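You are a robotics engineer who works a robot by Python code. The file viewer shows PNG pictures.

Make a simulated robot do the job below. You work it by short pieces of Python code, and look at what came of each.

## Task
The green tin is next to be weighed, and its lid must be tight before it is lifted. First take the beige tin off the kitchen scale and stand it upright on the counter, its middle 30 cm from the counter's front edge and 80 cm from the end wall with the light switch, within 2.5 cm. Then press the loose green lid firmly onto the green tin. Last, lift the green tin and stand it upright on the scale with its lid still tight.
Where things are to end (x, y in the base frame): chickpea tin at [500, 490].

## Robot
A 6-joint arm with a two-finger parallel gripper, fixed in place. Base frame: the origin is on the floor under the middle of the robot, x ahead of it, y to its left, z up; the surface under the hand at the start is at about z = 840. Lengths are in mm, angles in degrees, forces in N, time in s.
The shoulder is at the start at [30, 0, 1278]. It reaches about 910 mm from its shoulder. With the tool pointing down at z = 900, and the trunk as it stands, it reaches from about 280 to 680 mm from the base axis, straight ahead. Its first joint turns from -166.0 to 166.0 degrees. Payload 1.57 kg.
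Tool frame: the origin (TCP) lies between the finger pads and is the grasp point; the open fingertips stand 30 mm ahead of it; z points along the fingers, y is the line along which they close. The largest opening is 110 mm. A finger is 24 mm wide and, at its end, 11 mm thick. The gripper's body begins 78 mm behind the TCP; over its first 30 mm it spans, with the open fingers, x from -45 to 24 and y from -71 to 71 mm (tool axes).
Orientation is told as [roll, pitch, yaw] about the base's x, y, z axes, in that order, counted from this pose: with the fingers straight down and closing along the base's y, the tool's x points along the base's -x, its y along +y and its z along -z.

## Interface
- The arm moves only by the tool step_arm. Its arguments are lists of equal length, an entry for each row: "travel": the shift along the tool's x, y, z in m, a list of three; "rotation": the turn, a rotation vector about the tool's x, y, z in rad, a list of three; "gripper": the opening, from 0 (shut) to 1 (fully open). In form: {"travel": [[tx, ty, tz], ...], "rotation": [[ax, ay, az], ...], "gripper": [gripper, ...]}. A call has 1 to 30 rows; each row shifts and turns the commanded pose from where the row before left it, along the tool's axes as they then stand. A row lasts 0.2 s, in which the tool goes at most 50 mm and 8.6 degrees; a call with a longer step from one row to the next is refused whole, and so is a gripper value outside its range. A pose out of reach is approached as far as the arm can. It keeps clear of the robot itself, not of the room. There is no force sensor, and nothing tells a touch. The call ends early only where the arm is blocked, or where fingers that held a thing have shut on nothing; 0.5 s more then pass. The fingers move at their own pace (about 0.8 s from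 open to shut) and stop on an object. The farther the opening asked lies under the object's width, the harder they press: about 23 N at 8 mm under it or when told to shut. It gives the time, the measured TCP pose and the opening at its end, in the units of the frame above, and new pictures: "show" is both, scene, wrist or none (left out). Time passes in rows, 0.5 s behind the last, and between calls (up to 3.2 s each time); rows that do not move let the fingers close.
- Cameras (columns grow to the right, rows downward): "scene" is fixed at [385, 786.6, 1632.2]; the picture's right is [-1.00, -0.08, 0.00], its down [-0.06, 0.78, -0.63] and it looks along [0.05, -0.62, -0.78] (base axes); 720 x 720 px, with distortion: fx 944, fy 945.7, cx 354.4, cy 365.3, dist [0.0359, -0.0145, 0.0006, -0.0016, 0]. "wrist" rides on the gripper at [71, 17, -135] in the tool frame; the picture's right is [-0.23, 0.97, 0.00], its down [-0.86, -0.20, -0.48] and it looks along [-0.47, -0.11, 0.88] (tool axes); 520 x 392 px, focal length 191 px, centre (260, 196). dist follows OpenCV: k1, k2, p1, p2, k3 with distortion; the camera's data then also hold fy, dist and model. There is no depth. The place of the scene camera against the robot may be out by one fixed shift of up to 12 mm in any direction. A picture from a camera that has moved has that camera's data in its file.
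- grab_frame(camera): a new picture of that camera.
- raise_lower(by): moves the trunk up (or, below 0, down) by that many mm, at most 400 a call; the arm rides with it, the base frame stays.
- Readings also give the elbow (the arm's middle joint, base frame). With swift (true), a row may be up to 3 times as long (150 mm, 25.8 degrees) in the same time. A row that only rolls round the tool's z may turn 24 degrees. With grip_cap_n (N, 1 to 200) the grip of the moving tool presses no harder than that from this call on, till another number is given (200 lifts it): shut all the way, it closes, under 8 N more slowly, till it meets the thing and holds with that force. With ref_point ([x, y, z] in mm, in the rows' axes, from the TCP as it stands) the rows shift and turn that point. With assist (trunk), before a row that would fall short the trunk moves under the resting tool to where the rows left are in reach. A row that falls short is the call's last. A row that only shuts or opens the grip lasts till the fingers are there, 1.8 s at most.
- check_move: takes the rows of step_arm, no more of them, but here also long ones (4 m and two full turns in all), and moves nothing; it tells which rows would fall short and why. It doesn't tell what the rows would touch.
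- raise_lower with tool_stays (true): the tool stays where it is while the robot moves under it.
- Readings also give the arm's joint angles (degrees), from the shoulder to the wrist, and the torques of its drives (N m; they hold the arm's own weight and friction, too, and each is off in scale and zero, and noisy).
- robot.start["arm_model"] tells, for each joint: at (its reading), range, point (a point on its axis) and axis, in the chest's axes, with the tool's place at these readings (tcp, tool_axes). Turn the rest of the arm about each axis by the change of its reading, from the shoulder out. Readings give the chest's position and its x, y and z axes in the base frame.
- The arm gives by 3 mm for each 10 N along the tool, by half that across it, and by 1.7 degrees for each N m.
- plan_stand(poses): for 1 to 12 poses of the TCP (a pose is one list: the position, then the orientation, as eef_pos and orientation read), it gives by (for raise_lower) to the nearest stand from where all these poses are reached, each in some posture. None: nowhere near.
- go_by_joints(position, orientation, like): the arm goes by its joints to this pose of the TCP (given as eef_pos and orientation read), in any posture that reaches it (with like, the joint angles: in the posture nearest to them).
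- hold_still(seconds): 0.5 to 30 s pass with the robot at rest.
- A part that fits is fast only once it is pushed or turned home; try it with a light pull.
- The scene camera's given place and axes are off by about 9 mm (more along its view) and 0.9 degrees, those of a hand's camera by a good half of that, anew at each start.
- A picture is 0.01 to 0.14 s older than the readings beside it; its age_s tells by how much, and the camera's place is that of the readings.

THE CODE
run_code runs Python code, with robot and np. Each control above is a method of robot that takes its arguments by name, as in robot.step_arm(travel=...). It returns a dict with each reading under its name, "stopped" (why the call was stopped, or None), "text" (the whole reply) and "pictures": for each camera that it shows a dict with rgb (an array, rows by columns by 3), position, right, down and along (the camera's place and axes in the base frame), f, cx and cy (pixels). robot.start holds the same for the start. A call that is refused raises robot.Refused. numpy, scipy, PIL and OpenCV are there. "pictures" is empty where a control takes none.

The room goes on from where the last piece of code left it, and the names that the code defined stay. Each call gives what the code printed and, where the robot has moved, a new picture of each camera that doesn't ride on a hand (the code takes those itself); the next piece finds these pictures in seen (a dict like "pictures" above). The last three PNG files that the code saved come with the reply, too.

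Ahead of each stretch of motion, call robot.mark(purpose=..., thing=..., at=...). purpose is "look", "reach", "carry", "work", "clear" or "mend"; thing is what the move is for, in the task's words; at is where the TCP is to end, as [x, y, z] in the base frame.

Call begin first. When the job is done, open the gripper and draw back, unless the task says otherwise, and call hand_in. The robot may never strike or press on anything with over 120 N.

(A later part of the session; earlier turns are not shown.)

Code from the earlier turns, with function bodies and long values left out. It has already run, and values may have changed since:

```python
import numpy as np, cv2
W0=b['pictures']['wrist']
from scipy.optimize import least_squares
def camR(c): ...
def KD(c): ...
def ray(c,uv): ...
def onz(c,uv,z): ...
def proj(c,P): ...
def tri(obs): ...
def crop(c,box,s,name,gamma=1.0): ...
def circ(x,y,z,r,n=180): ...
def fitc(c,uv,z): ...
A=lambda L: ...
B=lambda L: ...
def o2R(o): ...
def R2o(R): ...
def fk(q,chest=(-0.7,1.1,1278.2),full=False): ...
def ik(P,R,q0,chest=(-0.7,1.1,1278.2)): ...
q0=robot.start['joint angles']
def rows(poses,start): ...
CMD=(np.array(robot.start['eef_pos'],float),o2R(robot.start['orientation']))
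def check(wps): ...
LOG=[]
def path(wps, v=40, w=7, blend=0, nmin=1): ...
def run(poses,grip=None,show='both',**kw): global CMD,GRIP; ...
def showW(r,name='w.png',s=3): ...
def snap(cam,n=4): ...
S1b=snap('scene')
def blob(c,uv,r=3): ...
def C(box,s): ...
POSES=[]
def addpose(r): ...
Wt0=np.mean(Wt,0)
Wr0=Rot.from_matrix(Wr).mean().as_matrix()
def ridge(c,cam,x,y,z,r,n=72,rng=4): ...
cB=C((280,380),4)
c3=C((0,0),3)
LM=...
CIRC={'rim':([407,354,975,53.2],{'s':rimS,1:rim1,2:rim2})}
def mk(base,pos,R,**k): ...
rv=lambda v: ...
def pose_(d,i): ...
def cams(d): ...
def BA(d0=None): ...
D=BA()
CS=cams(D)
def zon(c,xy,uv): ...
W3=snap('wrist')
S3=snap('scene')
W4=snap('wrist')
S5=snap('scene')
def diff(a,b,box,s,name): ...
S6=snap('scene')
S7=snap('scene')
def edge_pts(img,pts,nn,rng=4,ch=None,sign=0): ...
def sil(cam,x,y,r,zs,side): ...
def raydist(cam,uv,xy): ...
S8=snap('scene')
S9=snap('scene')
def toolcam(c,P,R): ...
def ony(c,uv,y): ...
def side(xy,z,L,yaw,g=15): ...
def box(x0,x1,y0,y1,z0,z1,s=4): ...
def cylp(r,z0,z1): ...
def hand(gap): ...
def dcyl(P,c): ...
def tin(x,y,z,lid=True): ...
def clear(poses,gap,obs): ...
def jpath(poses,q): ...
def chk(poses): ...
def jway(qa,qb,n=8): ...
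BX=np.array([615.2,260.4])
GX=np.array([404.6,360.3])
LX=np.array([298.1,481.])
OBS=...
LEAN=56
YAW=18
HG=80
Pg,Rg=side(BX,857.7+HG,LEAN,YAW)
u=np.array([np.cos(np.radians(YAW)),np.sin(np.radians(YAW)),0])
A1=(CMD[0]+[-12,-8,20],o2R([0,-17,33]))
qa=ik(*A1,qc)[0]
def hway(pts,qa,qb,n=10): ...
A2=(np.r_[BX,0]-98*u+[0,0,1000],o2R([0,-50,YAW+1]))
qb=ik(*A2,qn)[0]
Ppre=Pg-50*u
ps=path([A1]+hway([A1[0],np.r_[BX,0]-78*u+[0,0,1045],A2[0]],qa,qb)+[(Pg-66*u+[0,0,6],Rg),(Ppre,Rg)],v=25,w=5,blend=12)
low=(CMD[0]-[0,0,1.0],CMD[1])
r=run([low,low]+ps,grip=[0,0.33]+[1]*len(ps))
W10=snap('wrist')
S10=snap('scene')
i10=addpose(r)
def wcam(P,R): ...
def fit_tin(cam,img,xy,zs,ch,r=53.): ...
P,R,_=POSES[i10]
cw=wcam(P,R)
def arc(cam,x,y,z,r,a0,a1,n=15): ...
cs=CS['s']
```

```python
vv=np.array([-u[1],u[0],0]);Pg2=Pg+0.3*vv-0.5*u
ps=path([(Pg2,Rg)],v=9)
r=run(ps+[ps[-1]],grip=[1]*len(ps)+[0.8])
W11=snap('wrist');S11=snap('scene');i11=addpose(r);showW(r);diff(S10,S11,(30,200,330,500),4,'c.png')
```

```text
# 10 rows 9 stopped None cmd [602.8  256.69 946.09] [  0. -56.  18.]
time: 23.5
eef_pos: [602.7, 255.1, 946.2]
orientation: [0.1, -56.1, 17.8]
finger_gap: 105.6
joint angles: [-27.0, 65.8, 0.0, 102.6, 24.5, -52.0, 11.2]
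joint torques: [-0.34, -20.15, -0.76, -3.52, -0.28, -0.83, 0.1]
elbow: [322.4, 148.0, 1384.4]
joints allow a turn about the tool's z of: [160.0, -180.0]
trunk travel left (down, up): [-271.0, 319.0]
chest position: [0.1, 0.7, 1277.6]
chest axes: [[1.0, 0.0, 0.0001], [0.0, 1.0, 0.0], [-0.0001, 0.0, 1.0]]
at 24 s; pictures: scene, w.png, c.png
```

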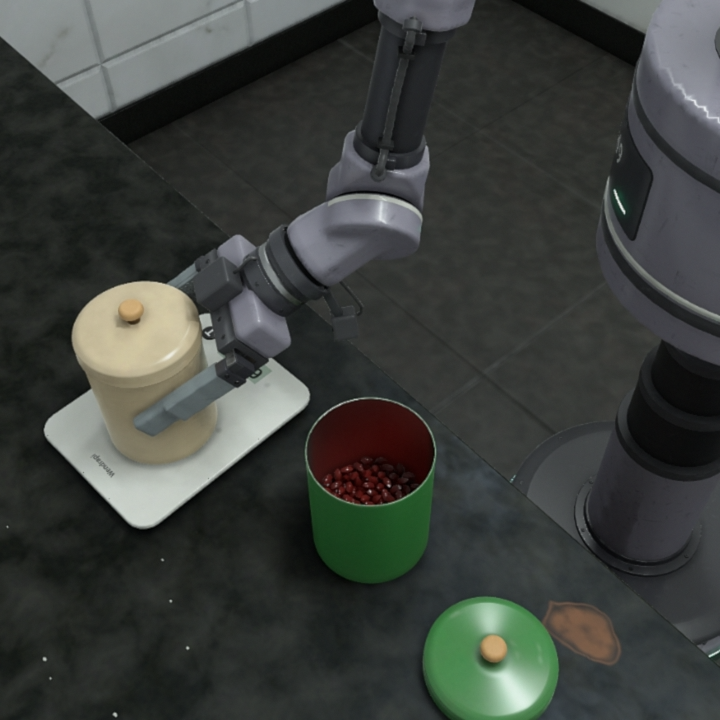

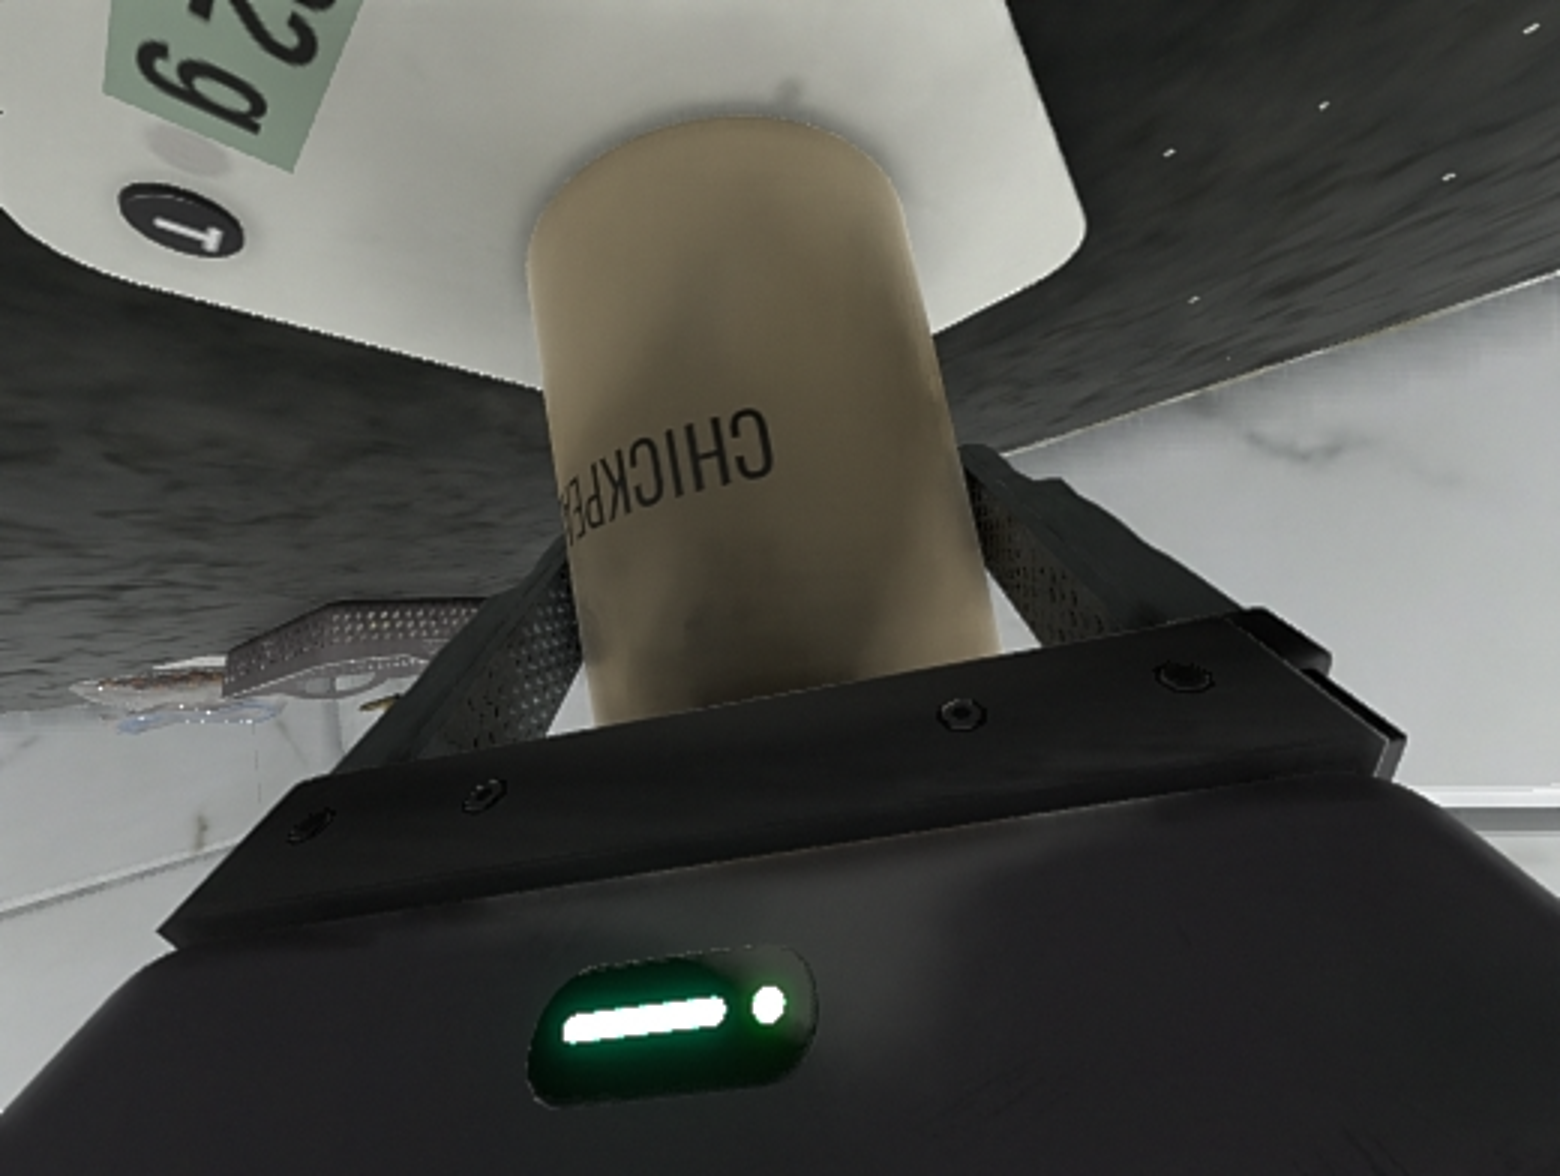

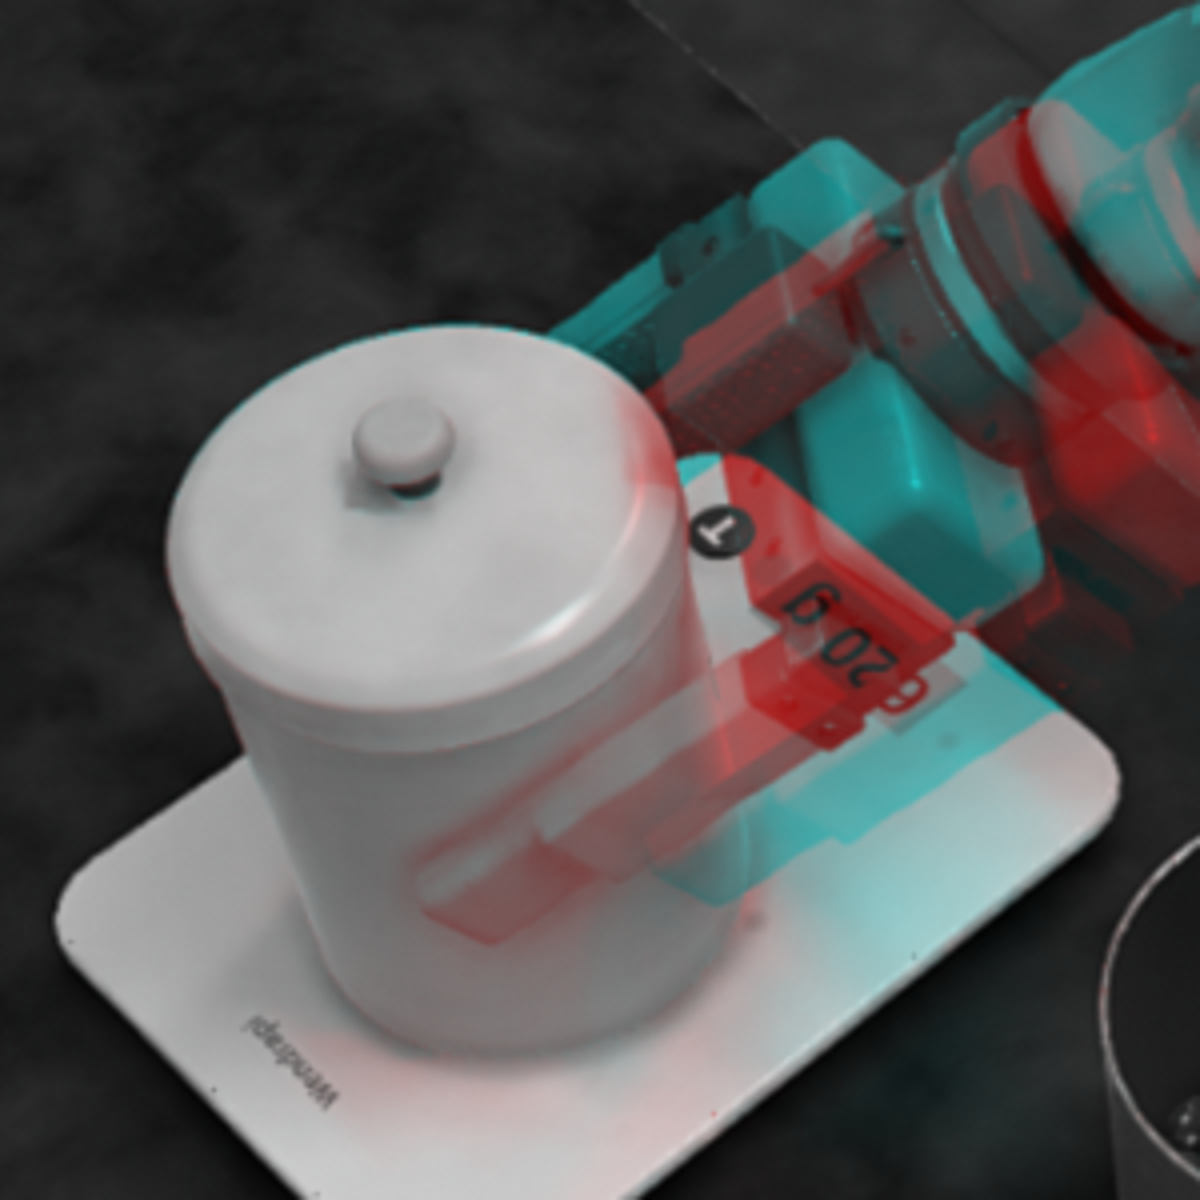

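```python
E=onz(CS['s'],[(130,146),(200,211),(360,358),(520,491),(715,662)],840.2)[:,:2];E2=onz(CS[1],np.array([(785,0),(560,243),(405,410),(215,612)])/3-.5,840.2)[:,:2]
for e in (E,E2):
    t=np.linalg.svd(e-e.mean(0))[2][1];print('edge normal',t,'target dist',t@([500,490]-e.mean(0)))
Wl=onz(CS['s'],[(128,145),(400,3)],0)[:,:2];t=np.linalg.svd(Wl-Wl.mean(0))[2][1];print('right wall',t,t@([500,490]-Wl[0]))
TX=np.array([500,490.]);YP=-9;ZP=840.2+HG
wp=[side(BX-0.5*u[:2],1020,LEAN,YAW),side((572,380),1028,LEAN,6),side(TX,1015,LEAN,YP),side(TX,ZP+18,LEAN,YP)]
ps=path(wp,v=30,w=5,blend=35);print(len(ps));print(np.c_[[p for p,_ in ps],jpath(ps,np.array(LOG[-1]['joint angles']))])
clear(ps+[side(TX,ZP,LEAN,YP)],110,{k:OBS[k] for k in('green','lid')})
print([int(np.linalg.norm((p+15*R[:,2])[:2]-GX)-108) for p,R in ps]);print(chk(ps+[side(TX,ZP-3,LEAN,YP)]))
```

```text
edge normal [-0.71 -0.7 ] target dist -291.90564617539815
edge normal [-0.71 -0.71] target dist -294.6955751513696
right wall [ 0.72 -0.69] -1662.5458638801763
17
[[ 602.82  256.66  955.51  -26.85   64.45    0.    103.34   24.07  -51.23   10.8     0.  ]
 [ 602.84  256.59  974.34  -26.84   61.5     0.    105.08   23.89  -49.82   10.06    0.  ]
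 [ 602.6   257.26 1001.84  -26.94   57.24    0.    107.27   23.76  -47.42    8.74    0.  ]
 [ 599.41  266.27 1021.04  -28.31   54.39    0.    108.25   25.74  -45.38    6.84    0.  ]
 [ 592.59  285.54 1030.05  -32.15   53.44    0.    107.45   34.63  -44.18    2.54    0.  ]
 [ 583.26  311.9  1032.02  -36.77   53.93    0.    105.15   45.21  -43.71   -2.55    0.  ]
 [ 573.86  338.49 1033.76  -41.16   54.76    0.    102.02   56.2   -43.59   -8.3     0.  ]
 [ 563.78  364.74 1034.97  -45.28   55.95    0.     98.23   67.37  -44.17  -14.32    0.  ]
 [ 551.56  389.92 1034.49  -49.26   57.58    0.     93.92   78.76  -45.89  -19.98    0.  ]
 [ 537.2   414.02 1032.33  -53.1    59.69    0.     88.99   90.01  -48.79  -24.92    0.  ]
 [ 522.12  437.76 1029.61  -56.66   62.24    0.     83.22  100.63  -52.54  -29.19    0.  ]
 [ 507.05  461.51 1026.88  -59.89   65.31    0.     76.31  110.65  -57.15  -32.98    0.  ]
 [ 494.97  480.52 1019.07  -62.33   69.28    0.     68.61  118.98  -62.12  -35.47    0.  ]
 [ 488.7   490.4  1001.44  -63.43   73.05    0.     63.77  121.56  -64.    -35.79    0.  ]
 [ 487.72  491.95  974.84  -63.59   76.98    0.     60.59  121.11  -63.9   -34.89    0.  ]
 [ 487.72  491.95  956.01  -63.59   79.81    0.     58.21  120.76  -63.77  -34.4     0.  ]
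 [ 487.72  491.95  946.59  -63.59   81.28    0.     56.88  120.65  -63.73  -34.24    0.  ]]
  green {'fing': [68, 74, 90, 99, 99, 97, 98, 99, 94, 80, 67, 57, 48, 36, 22, 16, 15, 15], 'body': [54, 65, 82, 91, 91, 88, 89, 89, 86, 82, 79, 76, 69, 54, 32, 22, 20, 19], 'cam': [65, 65, 66, 65, 51, 46, 48, 49, 49, 47, 55, 81, 99, 99, 99, 99, 99, 99]}
  lid {'fing': [99, 99, 99, 99, 99, 99, 99, 99, 99, 99, 99, 99, 99, 99, 99, 99, 99, 99], 'body': [99, 99, 99, 99, 99, 99, 99, 99, 99, 99, 99, 99, 99, 99, 99, 99, 99, 99], 'cam': [99, 99, 99, 99, 99, 99, 99, 99, 99, 99, 99, 99, 99, 99, 84, 66, 58, 43]}
[124, 124, 124, 117, 104, 88, 74, 63, 54, 46, 43, 44, 48, 52, 53, 53, 53]
every row is in reach
at 24 s; pictures: scene
```

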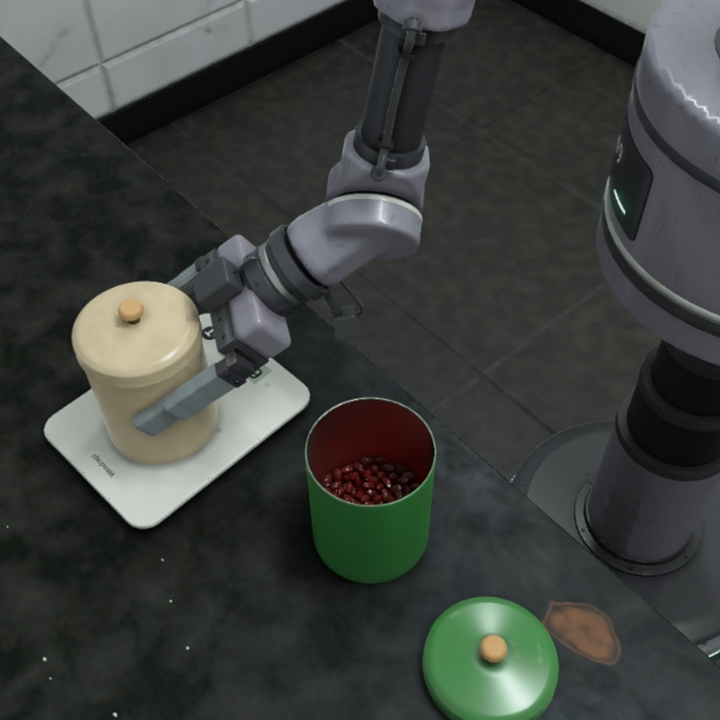

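```python
TX=np.array([503,493.]);YP=-10
wp=[side(BX-0.5*u[:2],1012,LEAN,YAW),side((572,380),1020,LEAN,6),side(TX,1012,LEAN,YP),side(TX,ZP+18,LEAN,YP)]
ps=path(wp,v=26,w=5,blend=35);print(chk(ps+[side(TX,ZP-3,LEAN,YP)]))
robot.mark(purpose='carry',thing='beige tin',at=side(TX,ZP,LEAN,YP)[0].tolist())
r=run(ps)
W12=snap('wrist');S12=snap('scene');i12=addpose(r);showW(r);diff(W11,W12,(140,0,380,260),5,'c.png')
```

```text
every row is in reach
# 11 rows 18 stopped None cmd [490.75 495.16 946.59] [  0. -56. -10.]
time: 27.6
eef_pos: [490.1, 495.2, 946.0]
orientation: [-0.2, -55.9, -9.8]
finger_gap: 105.7
joint angles: [-63.7, 82.6, 0.0, 53.6, 123.2, -65.2, -36.0]
joint torques: [-0.66, -27.99, -0.82, -8.65, -1.74, -1.71, 0.22]
elbow: [183.5, 308.2, 1286.7]
joints allow a turn about the tool's z of: [200.0, -130.0]
trunk travel left (down, up): [-271.0, 319.0]
chest position: [0.5, 1.0, 1277.6]
chest axes: [[1.0, 0.0, -0.0003], [0.0, 1.0, -0.0003], [0.0003, 0.0003, 1.0]]
at 28 s; pictures: scene, w.png, c.png
```

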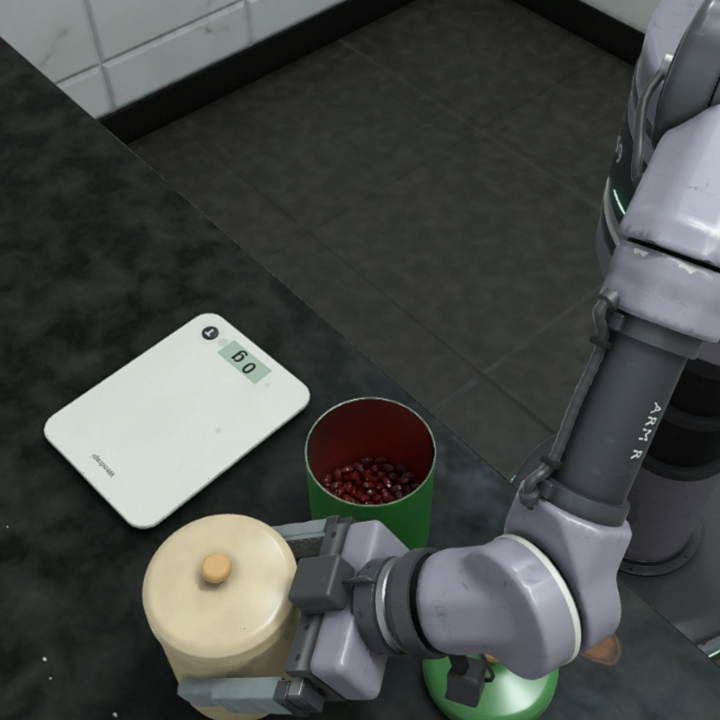

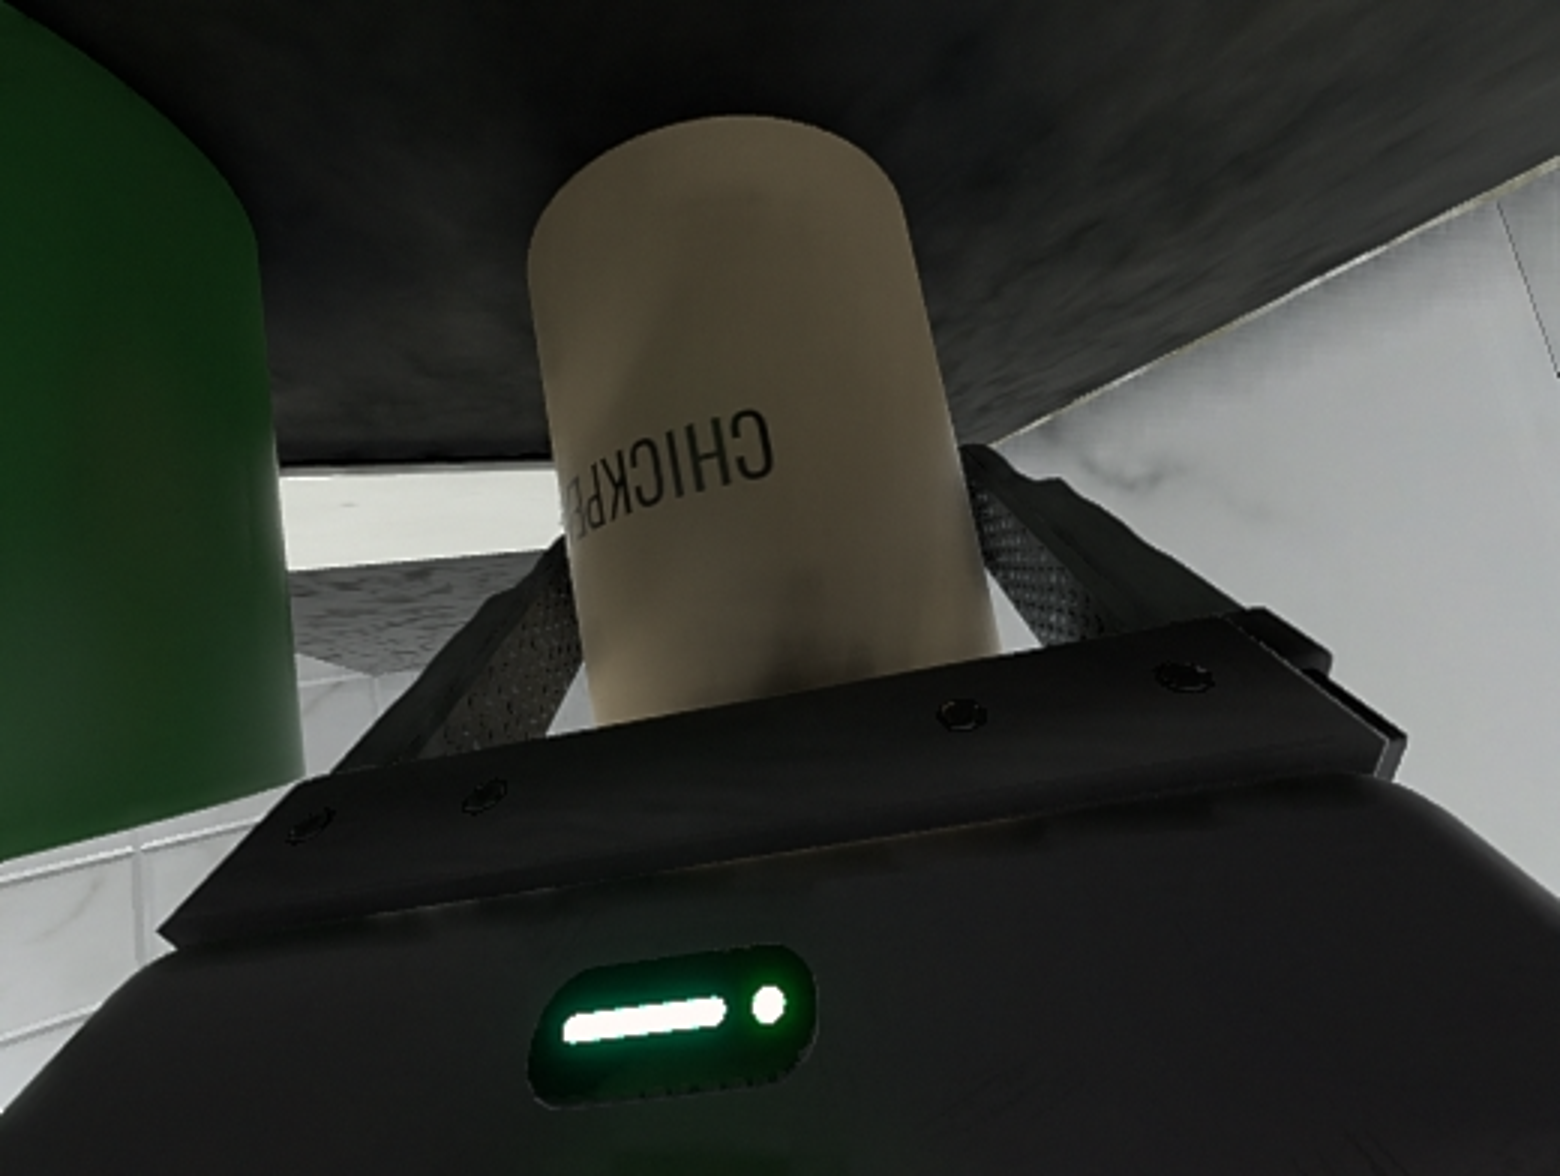

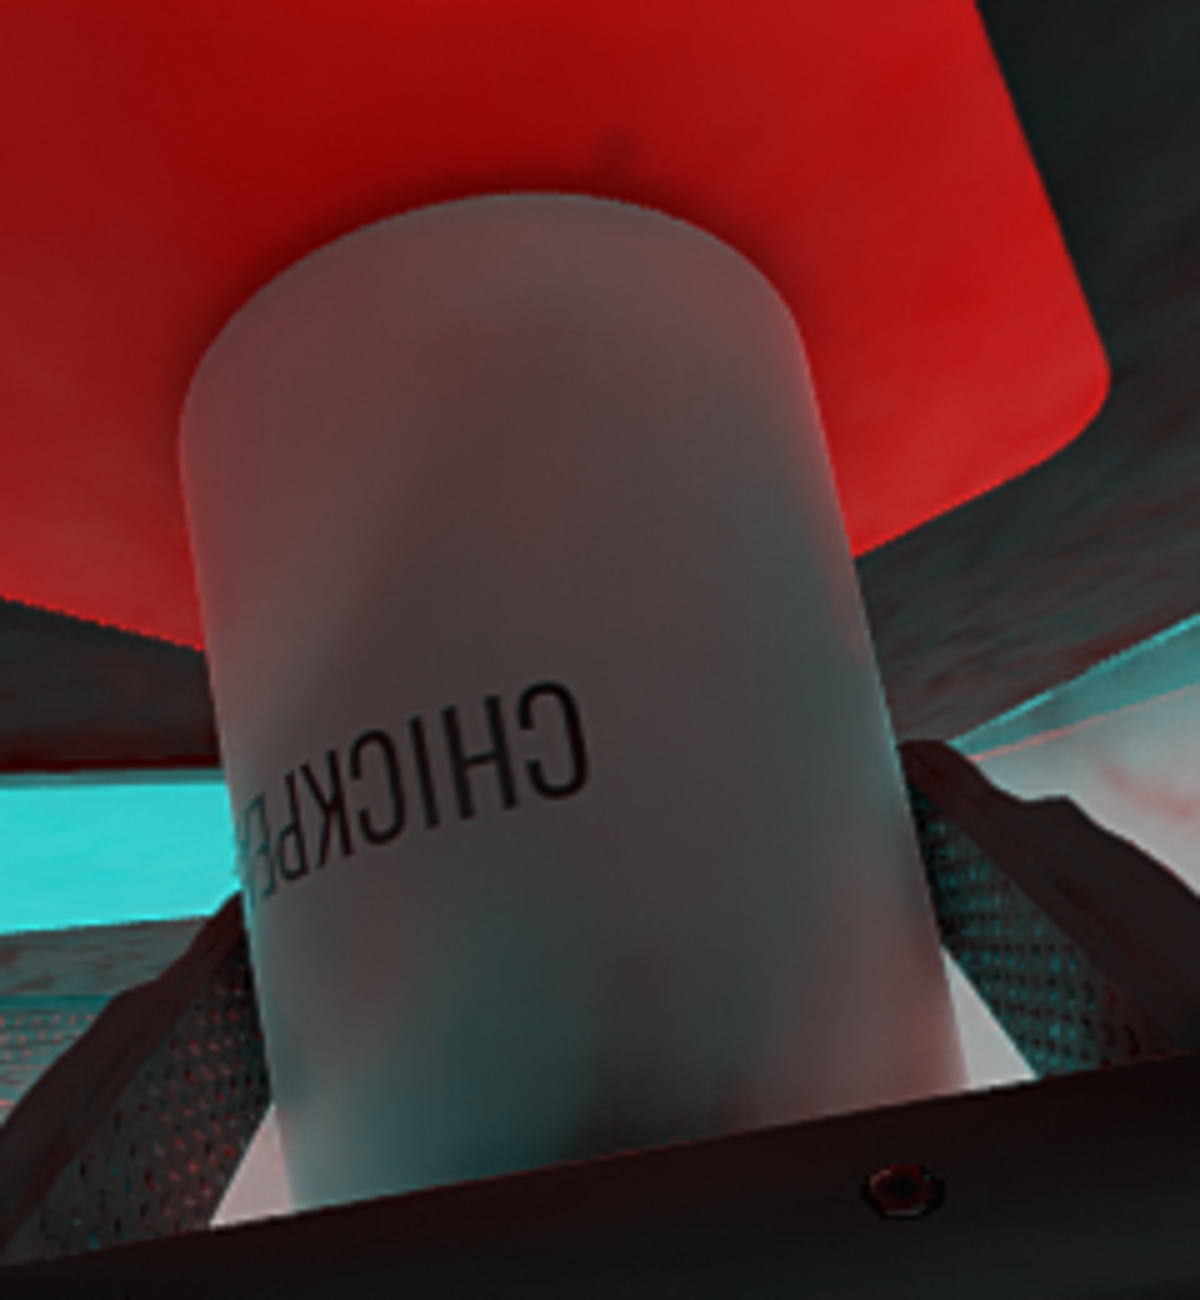

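```python
r=run([side(TX,ZP+h,LEAN,YP) for h in (14,8,3.5,0.5,-1.5)])
W13=snap('wrist');S13=snap('scene');i13=addpose(r);crop(W13,(0,0,520,300),3,'w.png',0.6)
```

```text
# 12 rows 5 stopped None cmd [490.75 495.16 927.09] [  0. -56. -10.]
time: 28.7
eef_pos: [491.1, 496.1, 927.6]
orientation: [0.0, -56.1, -10.0]
finger_gap: 105.7
joint angles: [-63.7, 85.7, 0.0, 50.3, 123.1, -65.2, -36.0]
joint torques: [-0.6, -23.73, -0.14, -6.01, -0.96, -0.73, 0.15]
elbow: [183.8, 309.2, 1265.9]
joints allow a turn about the tool's z of: [200.0, -130.0]
trunk travel left (down, up): [-271.0, 319.0]
chest position: [0.3, 0.8, 1277.6]
chest axes: [[1.0, 0.0, -0.0001], [0.0, 1.0, -0.0001], [0.0001, 0.0001, 1.0]]
at 29 s; pictures: scene, w.png
```

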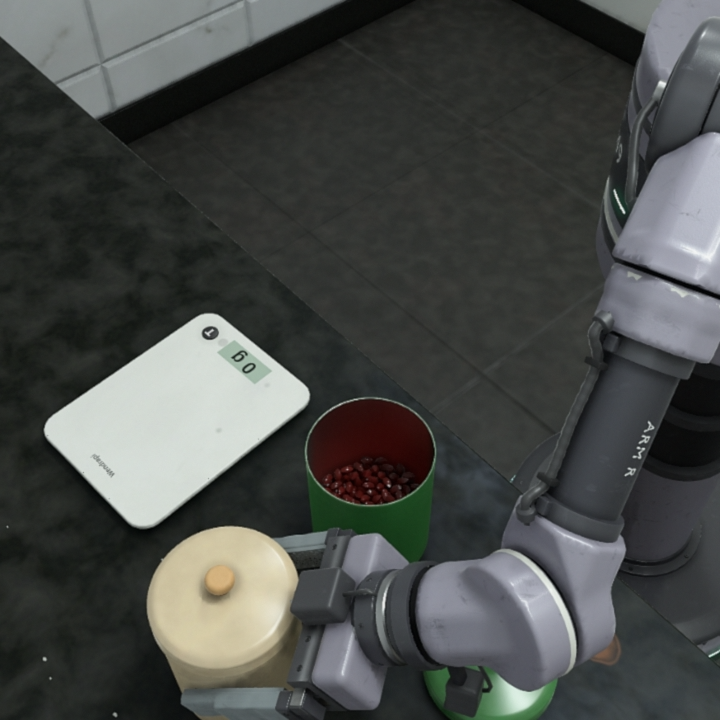

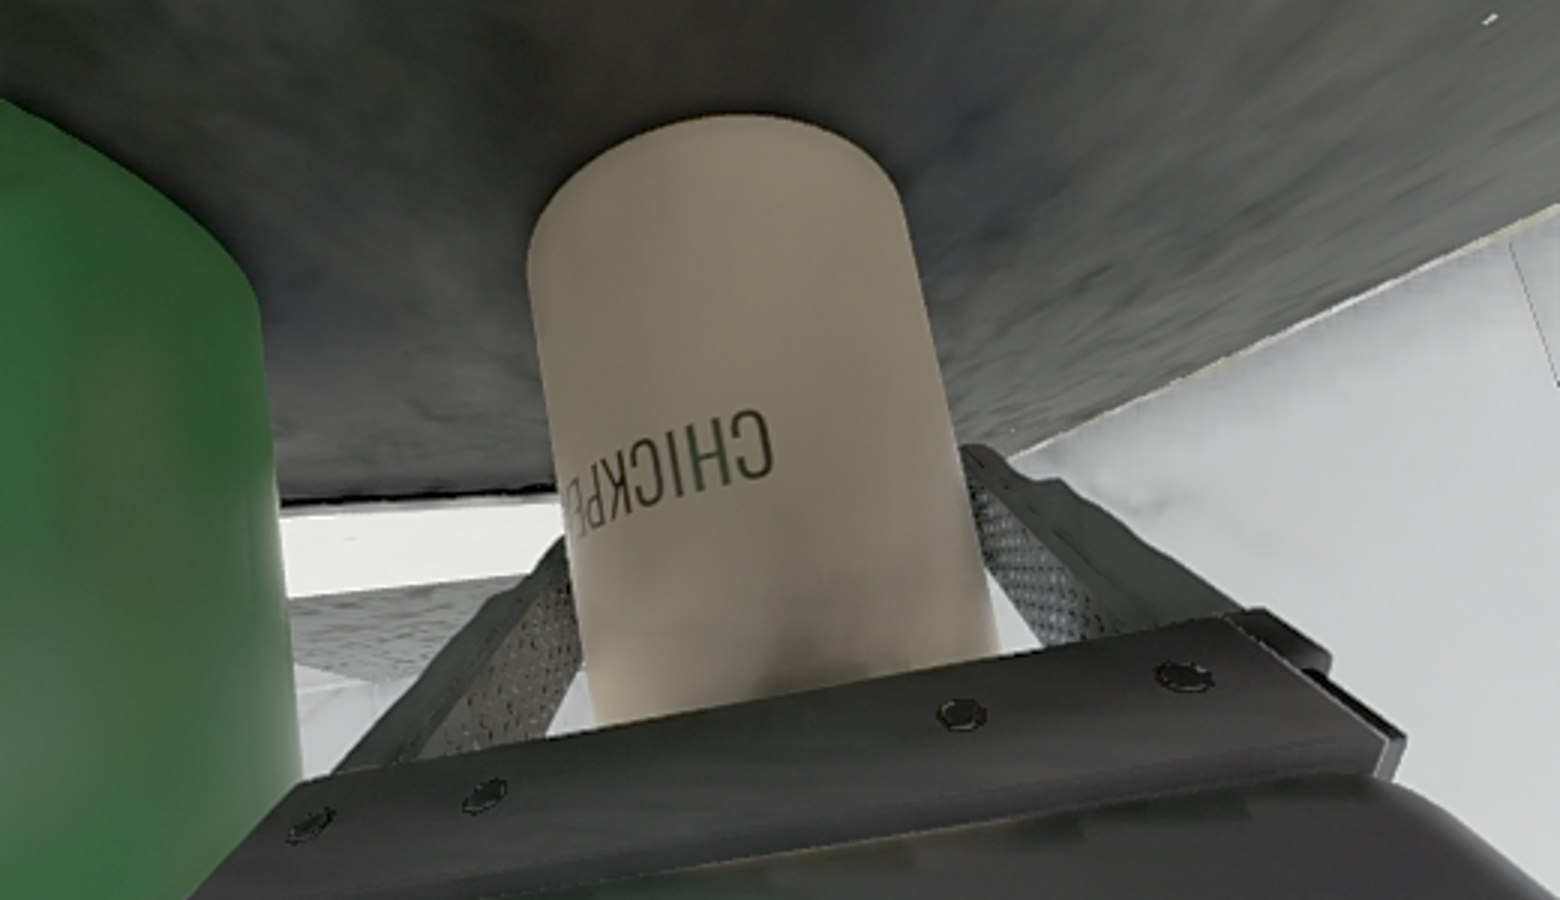

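```python
OBS['beige']=tin(*TX,840)
up=np.array([np.cos(np.radians(YP)),np.sin(np.radians(YP)),0]);qc=np.array(LOG[-1]['joint angles'])
RL=o2R([0,0,22]);PH=np.r_[LX,952]
B0=(CMD[0]-36*up+[0,0,6],CMD[1]);B1=(CMD[0]-72*up+[0,4,34],CMD[1]);B2=(PH+[0,0,25],RL)
qa=ik(*B1,qc)[0];qb=ik(*B2,q0)[0];print(qa,qb)
back=[(CMD[0]-d*up+[0,0,d/6],CMD[1]) for d in (4,12,23,36)]
sv=CMD;CMD=B0
ps=back+path([B1]+hway([B1[0],[350,505,1000],B2[0]],qa,qb,16)+[(PH,RL)],v=30,w=5.5,blend=15);CMD=sv
print(len(ps));print(np.c_[[p for p,_ in ps],[R2o(r) for _,r in ps],jpath(ps,qc)]);clear(ps,110,{k:OBS[k] for k in('beige','green','lid')});print(chk(ps))
```

```text
[-70.59  78.22   0.    60.88 127.04 -69.62 -29.55] [-60.75  57.85   0.    79.89 -12.9   49.2   25.85]
25
[[486.81 495.85 927.75   0.   -56.   -10.   -63.93  85.62   0.    50.82 123.15 -65.32 -35.49   0.  ]
 [478.94 497.24 929.09   0.   -56.   -10.   -64.68  84.95   0.    52.12 123.32 -65.72 -34.47   0.  ]
 [468.1  499.15 930.92   0.   -56.   -10.   -65.72  84.1    0.    53.76 123.64 -66.29 -33.15   0.  ]
 [455.3  501.41 933.09   0.   -56.   -10.   -66.96  83.17   0.    55.51 124.12 -66.99 -31.71   0.  ]
 [447.84 503.57 938.98   0.   -56.   -10.   -67.72  82.06   0.    56.81 124.66 -67.51 -31.16   0.  ]
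 [432.93 507.88 950.76   0.   -56.   -10.   -69.25  79.95   0.    59.13 125.86 -68.6  -30.22   0.  ]
 [416.9  511.32 962.69   1.06 -55.41  -8.82 -70.56  76.18   0.    65.03 123.64 -66.53 -28.26   0.  ]
 [409.53 510.68 966.84   3.88 -53.65  -6.36 -70.3   71.76   0.    73.74 115.46 -59.6  -25.02   0.  ]
 [402.44 510.   970.78   7.15 -51.06  -4.72 -69.6   67.8    0.    80.91 107.43 -52.82 -21.84   0.  ]
 [395.5  509.34 974.65  10.5  -47.86  -3.58 -68.55  64.26   0.    86.75  99.55 -46.17 -18.71   0.  ]
 [388.63 508.68 978.48  13.68 -44.19  -2.65 -67.22  61.11   0.    91.44  91.71 -39.59 -15.58   0.  ]
 [381.75 508.03 982.31  16.52 -40.14  -1.75 -65.65  58.32   0.    95.08  83.96 -32.98 -12.53   0.  ]
 [374.76 507.36 986.21  18.91 -35.81  -0.69 -63.92  55.9    0.    97.79  76.15 -26.25  -9.51   0.  ]
 [367.55 506.67 990.23  20.82 -31.28   0.64 -62.1   53.82   0.    99.61  68.12 -19.32  -6.42   0.  ]
 [359.99 505.95 994.44  22.16 -26.62   2.33 -60.27  52.1    0.   100.54  59.82 -12.05  -3.3    0.  ]
 [352.   505.04 998.48  22.83 -21.88   4.47 -58.54  50.81   0.   100.54  50.94  -4.38   0.1    0.  ]
 [344.02 502.2  997.26  22.27 -17.12   6.98 -57.07  50.56   0.    99.36  39.46   3.5    5.99   0.  ]
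 [335.95 498.5  993.77  20.71 -12.57   9.76 -56.03  51.02   0.    97.21  31.2   11.54   8.54   0.  ]
 [327.82 494.74 990.17  18.16  -8.54  12.67 -55.66  51.89   0.    94.27  21.83  19.66  12.14   0.  ]
 [319.91 491.09 986.67  14.65  -5.26  15.49 -56.05  53.07   0.    90.83  12.47  27.54  15.9    0.  ]
 [312.45 487.63 983.36  10.44  -2.79  17.99 -57.08  54.46   0.    87.23   3.74  34.97  19.34   0.  ]
 [305.51 484.42 980.28   5.75  -1.07  20.09 -58.59  55.99   0.    83.68  -4.33  41.91  22.47   0.  ]
 [299.49 481.64 975.51   0.72  -0.15  21.77 -60.45  57.88   0.    80.2  -11.88  48.13  25.55   0.  ]
 [298.1  481.   961.74  -0.     0.    22.   -60.75  59.69   0.    79.32 -12.47  47.7   26.28   0.  ]
 [298.1  481.   952.     0.     0.    22.   -60.75  60.89   0.    78.88 -12.21  46.79  26.54   0.  ]]
  beige {'fing': [2, 2, 2, 5, 6, 13, 20, 21, 23, 26, 30, 35, 41, 49, 57, 66, 76, 87, 98, 99, 99, 99, 99, 99, 99], 'body': [18, 25, 35, 48, 58, 77, 96, 99, 99, 99, 99, 99, 99, 99, 99, 99, 99, 99, 99, 99, 99, 99, 99, 99, 99], 'cam': [97, 99, 99, 99, 99, 99, 99, 99, 99, 99, 99, 99, 99, 99, 99, 99, 99, 99, 99, 99, 99, 99, 99, 99, 99]}
  green {'fing': [20, 20, 20, 20, 21, 22, 23, 22, 21, 21, 21, 21, 22, 23, 25, 27, 27, 27, 27, 28, 29, 31, 33, 34, 34], 'body': [24, 25, 28, 33, 38, 52, 63, 60, 58, 56, 56, 57, 58, 61, 65, 69, 70, 70, 71, 73, 76, 80, 84, 73, 65], 'cam': [99, 99, 99, 99, 99, 99, 99, 99, 99, 99, 99, 99, 99, 99, 99, 99, 99, 99, 99, 99, 99, 99, 99, 99, 99]}
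  lid {'fing': [99, 99, 99, 96, 97, 98, 99, 99, 99, 96, 92, 88, 85, 81, 80, 80, 77, 71, 67, 67, 69, 72, 74, 64, 56], 'body': [99, 96, 94, 92, 95, 98, 99, 99, 99, 99, 99, 99, 99, 99, 99, 99, 99, 99, 99, 99, 99, 99, 99, 99, 99], 'cam': [46, 45, 45, 47, 54, 69, 85, 91, 99, 99, 99, 99, 99, 99, 99, 99, 99, 99, 99, 99, 99, 99, 99, 99, 99]}
every row is in reach
at 29 s; pictures: scene
```

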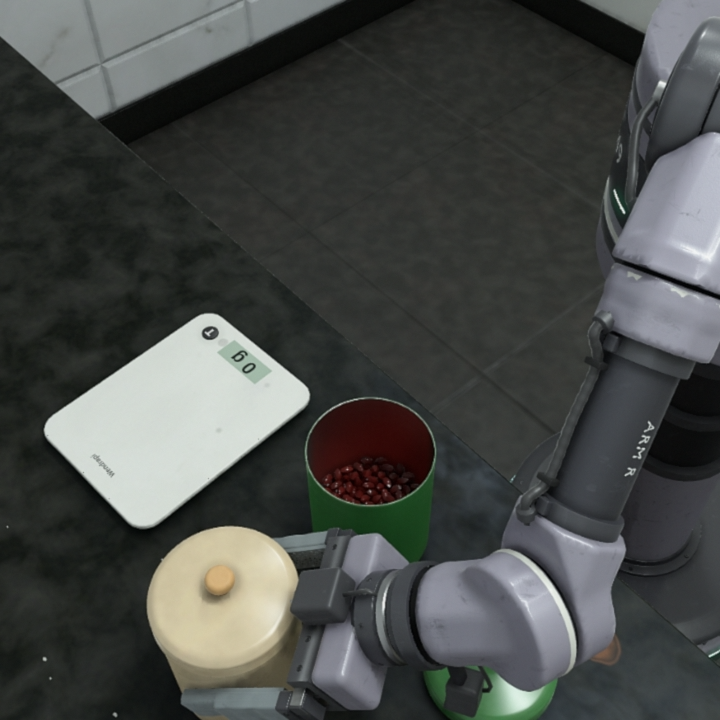

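```python
robot.mark(purpose='clear',thing='beige tin',at=B1[0].tolist())
r=run([CMD]+back+[((B0[0]+B1[0])/2,B1[1]),B1],grip=1.0)
W14=r['pictures']['wrist'];S14=r['pictures']['scene'];i14=addpose(r)
assert r['stopped'] is None
ps=path(hway([B1[0],[350,505,1000],B2[0]],qa,qb,16)+[(PH,RL)],v=35,w=6.5,blend=15)
robot.mark(purpose='reach',thing='green lid',at=[LX[0],LX[1],898])
r=run(ps,grip=[1]*4+[0.45]*(len(ps)-4))
W15=snap('wrist');S15=snap('scene');i15=addpose(r);showW(r)
```

```text
# 13 rows 7 stopped None cmd [419.85 511.66 961.09] [  0. -56. -10.]
time: 31.0
eef_pos: [420.5, 510.6, 962.4]
orientation: [0.2, -56.0, -10.0]
finger_gap: 110.1
joint angles: [-70.8, 77.9, 0.0, 61.4, 126.8, -69.5, -29.3]
joint torques: [-0.91, -24.24, -1.05, -6.16, -0.81, -0.8, 0.12]
elbow: [144.8, 322.9, 1313.2]
joints allow a turn about the tool's z of: [200.0, -140.0]
trunk travel left (down, up): [-271.0, 319.0]
chest position: [0.5, 0.6, 1277.6]
chest axes: [[1.0, 0.0, -0.0002], [0.0, 1.0, 0.0001], [0.0002, -0.0001, 1.0]]
# 14 rows 17 stopped None cmd [298.1 481.  952. ] [ 0.  0. 22.]
time: 34.8
eef_pos: [297.1, 480.8, 951.4]
orientation: [-0.1, 0.4, 22.0]
finger_gap: 49.1
joint angles: [-60.8, 61.0, 0.0, 78.6, -12.1, 47.3, 26.4]
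joint torques: [-0.5, -21.8, -0.47, -5.37, 0.06, -0.06, 0.2]
elbow: [186.1, 277.3, 1410.6]
joints allow a turn about the tool's z of: [140.0, -200.0]
trunk travel left (down, up): [-271.0, 319.0]
chest position: [0.2, 0.8, 1277.6]
chest axes: [[1.0, 0.0, 0.0], [0.0, 1.0, 0.0], [0.0, 0.0, 1.0]]
at 35 s; pictures: scene, w.png
```

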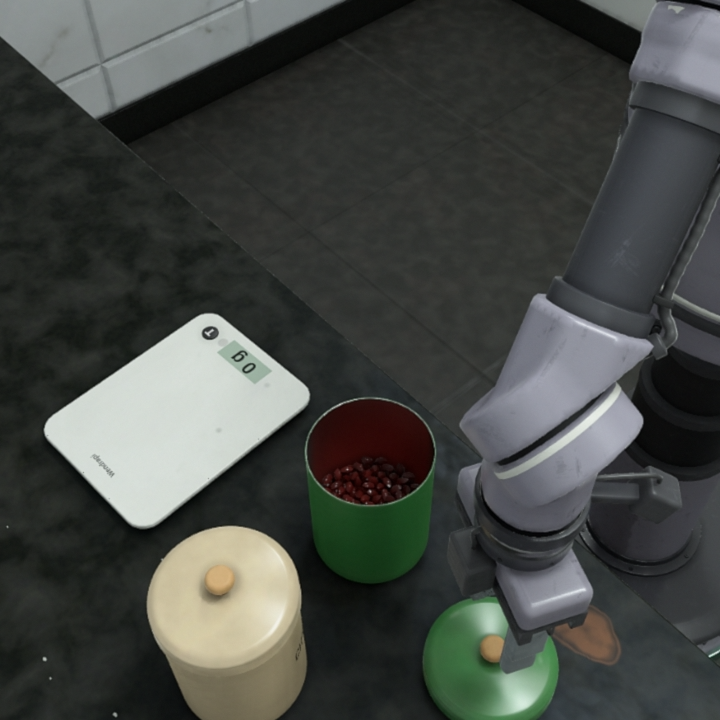

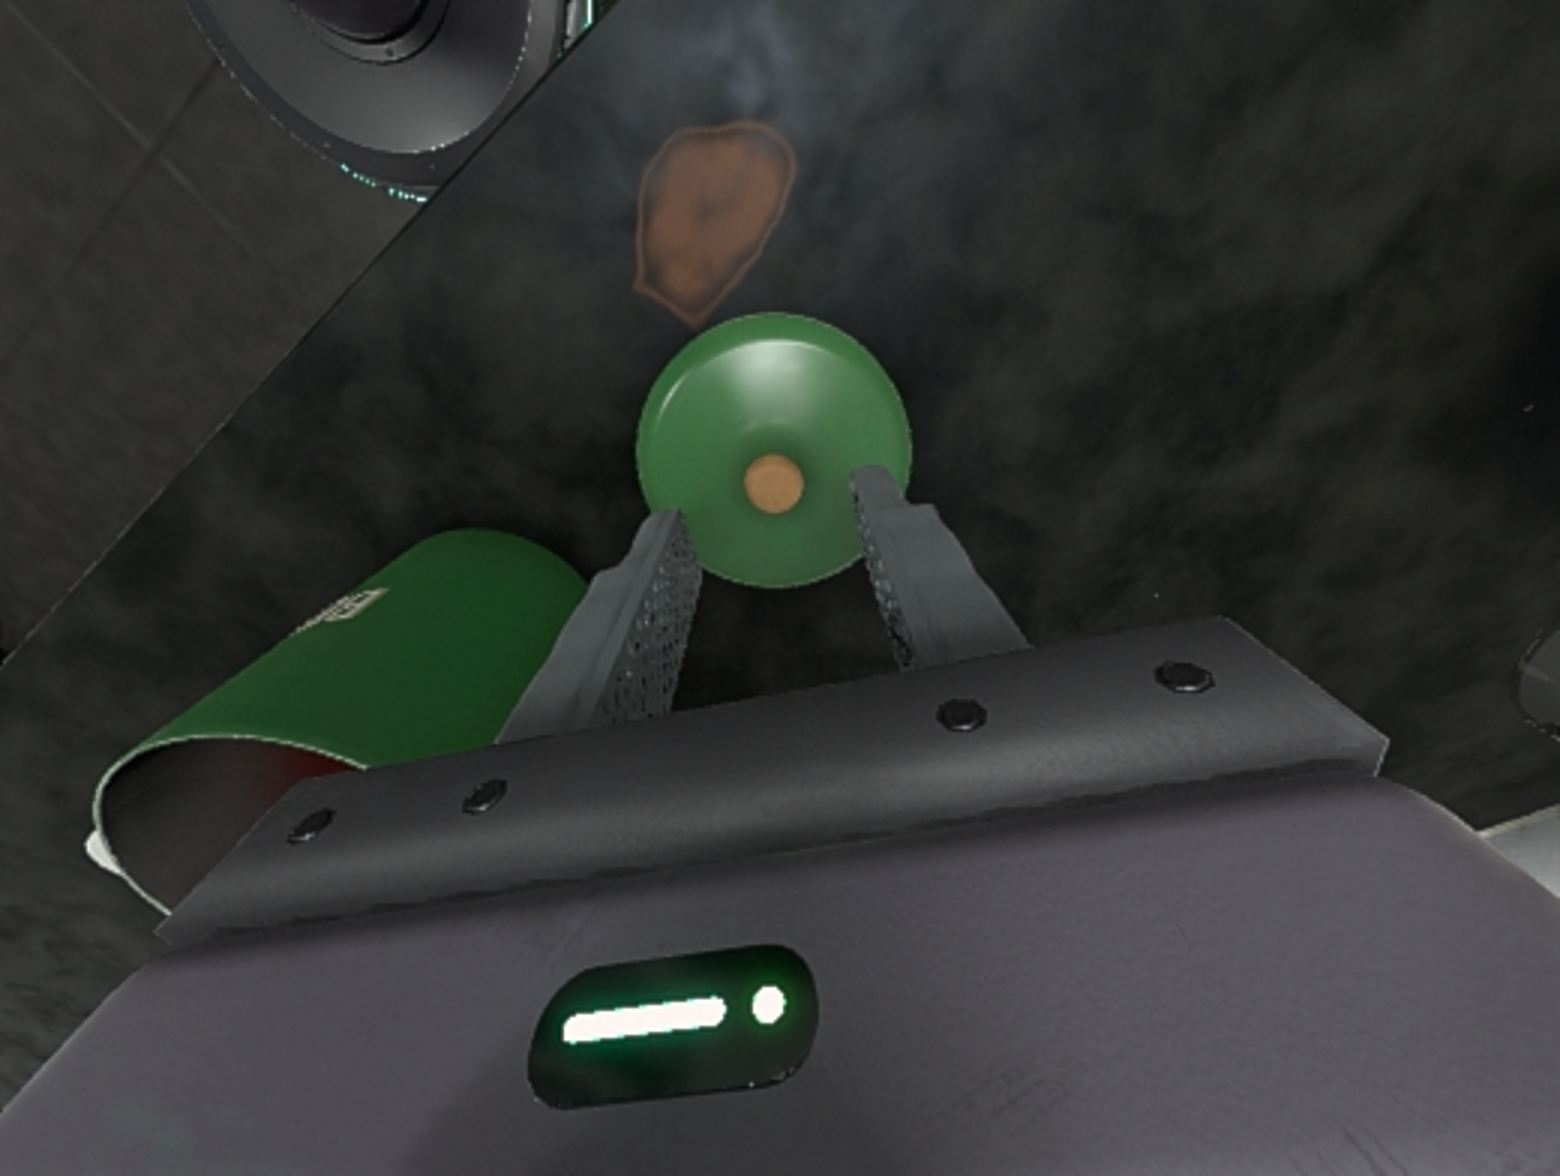

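```python
def knob(c,uv,r=16):
    im=c['rgb'].astype(float);u0,v0=int(uv[0]),int(uv[1]);p=im[v0-r:v0+r+1,u0-r:u0+r+1];g=p[...,0]-p[...,1]
    lo,hi=np.percentile(g,20),np.percentile(g,92);w=np.clip((g-lo)/(hi-lo)*2-.5,0,1);yy,xx=np.mgrid[-r:r+1,-r:r+1]
    return np.array([u0+(w*xx).sum()/w.sum(),v0+(w*yy).sum()/w.sum()])
k15=knob(W15,c3(773,483),14);print(k15,c3(773,483),knob(S1b,cB(856,1075),19),cB(856,1075))
c10=C((110,20),6);c3w=C((190,90),8)
for k,uv in dict(T=(101,570),d1=(65,442),d2=(285,103),d3=(511,241),d4=(268,511),sp1=(494,127),sp2=(955,393)).items(): LM[k][1][i10]=c10(*uv)
for k,uv in dict(T=(181,220),d1=(102,92),d4=(294,173),sp2=(787,92)).items(): LM[k][1][i11]=c3(*uv)
for k,uv in dict(T=(530,154),d1=(558,90),d3=(712,72),d4=(596,153),sp1=(722,33),sp2=(811,208)).items(): LM[k][1][4]=c3(*uv)
LM['bk'][1][3]=c3w(539,708);LM['gk'][1][i15]=k15;LM['st'][1][i15]=c3(634,289)
CS=cams(D)
for i,Wi in((3,W3),(4,W4),(i10,W10),(i11,W11)):
    for k in('c1','c2','c3','c4'):
        p=proj(CS[i],D['L'+k])[0]
        if 8<p[0]<511 and 8<p[1]<380:
            b=blob(Wi,p,3);g=Wi['rgb'].mean(2)[int(round(b[1])),int(round(b[0]))]
            if g>110 and np.linalg.norm(b-p)<3.5 and not(i==i10 and k in('c2','c3')): LM[k][1][i]=b
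            print(i,k,b-p,g)
rim15=ridge(W15,CS[i15],*D['Crim'],n=144,rng=4);rim15=rim15[(rim15[:,1]<256)&(rim15[:,0]<115)|(rim15[:,0]<40)&(rim15[:,1]<274)|(rim15[:,0]<54)&(rim15[:,1]>294)&(rim15[:,1]<303)]
rim4=ridge(W4,CS[4],*D['Crim'],n=144,rng=4);print(len(rim15),len(rim4))
CIRC['rim'][1][i15]=rim15;CIRC['rim'][1][4]=rim4
import inspect
def pose_(d,i):
    P,R,g=POSES[i];e=d.get('p%d'%i,np.zeros(6));return P+1.6*e[:3],rv(0.7*e[3:])@R
D=BA(D);CS=cams(D)
print('beige now',onz(CS['s'],(219.7,579.5),D['Lbk'][2]-D['sc'][0]+D['ct'][0]))
```

```text
[257.51 160.81] [257.17 160.5 ] [493.03 648.37] [493.5  648.25]
3 c1 [ 0.98 -0.33] 204.0
3 c2 [0.38 0.11] 142.33333333333334
3 c3 [ 0.59 -0.11] 158.0
3 c4 [ 0.4 -0.2] 155.66666666666666
4 c1 [ 1.77 -0.41] 170.66666666666666
4 c2 [0.83 0.03] 152.33333333333334
4 c3 [ 1.6  -0.31] 194.0
4 c4 [ 1.1  -0.25] 168.0
5 c1 [-0.96  0.35] 163.0
5 c2 [-0.69  0.26] 100.66666666666667
5 c3 [-0.76  0.16] 157.66666666666666
5 c4 [-0.71 -0.45] 161.66666666666666
6 c1 [ 1.01 -1.7 ] 197.66666666666666
6 c2 [ 0.17 -0.56] 152.0
6 c3 [ 0.14 -0.77] 133.66666666666666
6 c4 [ 0.2  -1.52] 153.0
46 21
{'prior': 0.87, 'pose': 0.52, 'bk': 0.17, 'gk': 0.28, 'T': 0.33, 'd1': 0.41, 'd2': 0.44, 'd3': 0.57, 'd4': 0.51, 'sp1': 0.41, 'sp2': 0.45, 'c1': 0.43, 'c2': 0.3, 'c3': 0.38, 'c4': 0.46, 'c5': 0.44, 'c6': 0.37, 'c7': 0.1, 'c8': 0.42, 'st': 0.24, 'rim': 0.23, 'ft': 0.68}
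s [ -5.22  -1.06 -17.19   0.03   0.07  -1.13] +- [1.76 1.67 1.48 0.12 0.13 0.08]
w [-7.87 -2.01  5.99 -0.15 -0.33  0.22] +- [0.46 0.41 0.72 0.12 0.1  0.09]
f [11.32 29.65  9.86  0.81] +- [0.17 0.62 0.7  0.29]
ct [840.78] +- [0.83]
sc [858.59] +- [0.76]
p0 [-0.07  0.12  0.2   0.06 -0.08 -0.07] +- [0.32 0.33 0.34 0.12 0.13 0.13]
p1 [0.23 0.06 0.24 0.04 0.02 0.07] +- [0.26 0.25 0.27 0.1  0.11 0.09]
p2 [-0.85 -0.32  0.01 -0.06  0.05  0.04] +- [0.31 0.26 0.27 0.11 0.12 0.09]
p3 [ 0.05 -0.12 -0.08 -0.06  0.01  0.02] +- [0.3  0.29 0.33 0.12 0.14 0.13]
p4 [ 0.55 -0.4  -0.19 -0.21 -0.07  0.04] +- [0.31 0.33 0.31 0.16 0.14 0.1 ]
p5 [-0.23  0.54 -0.13  0.1   0.03  0.07] +- [0.28 0.27 0.27 0.13 0.15 0.12]
p6 [ 0.    0.34  0.11  0.04 -0.   -0.06] +- [0.27 0.28 0.26 0.11 0.14 0.11]
p7 [-0.  0. -0.  0.  0. -0.] +- [0.4  0.4  0.4  0.15 0.15 0.15]
p8 [-0. -0. -0.  0. -0.  0.] +- [0.4  0.4  0.4  0.15 0.15 0.15]
p9 [ 0. -0.  0. -0. -0. -0.] +- [0.4  0.4  0.4  0.15 0.15 0.15]
p10 [ 0.12 -0.14 -0.13  0.02 -0.03 -0.02] +- [0.31 0.31 0.32 0.14 0.13 0.13]
Lbk [ 613.23  259.98 1017.72] +- [0.6  0.48 0.79]
Lgk [297.92 480.81 879.43] +- [0.57 0.59 1.09]
Crim [404.16 360.23 975.3   52.29] +- [0.42 0.44 0.75 0.13]
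beige now [[502.94 492.4  999.91]]
at 35 s; pictures: none, as the robot has not moved
```

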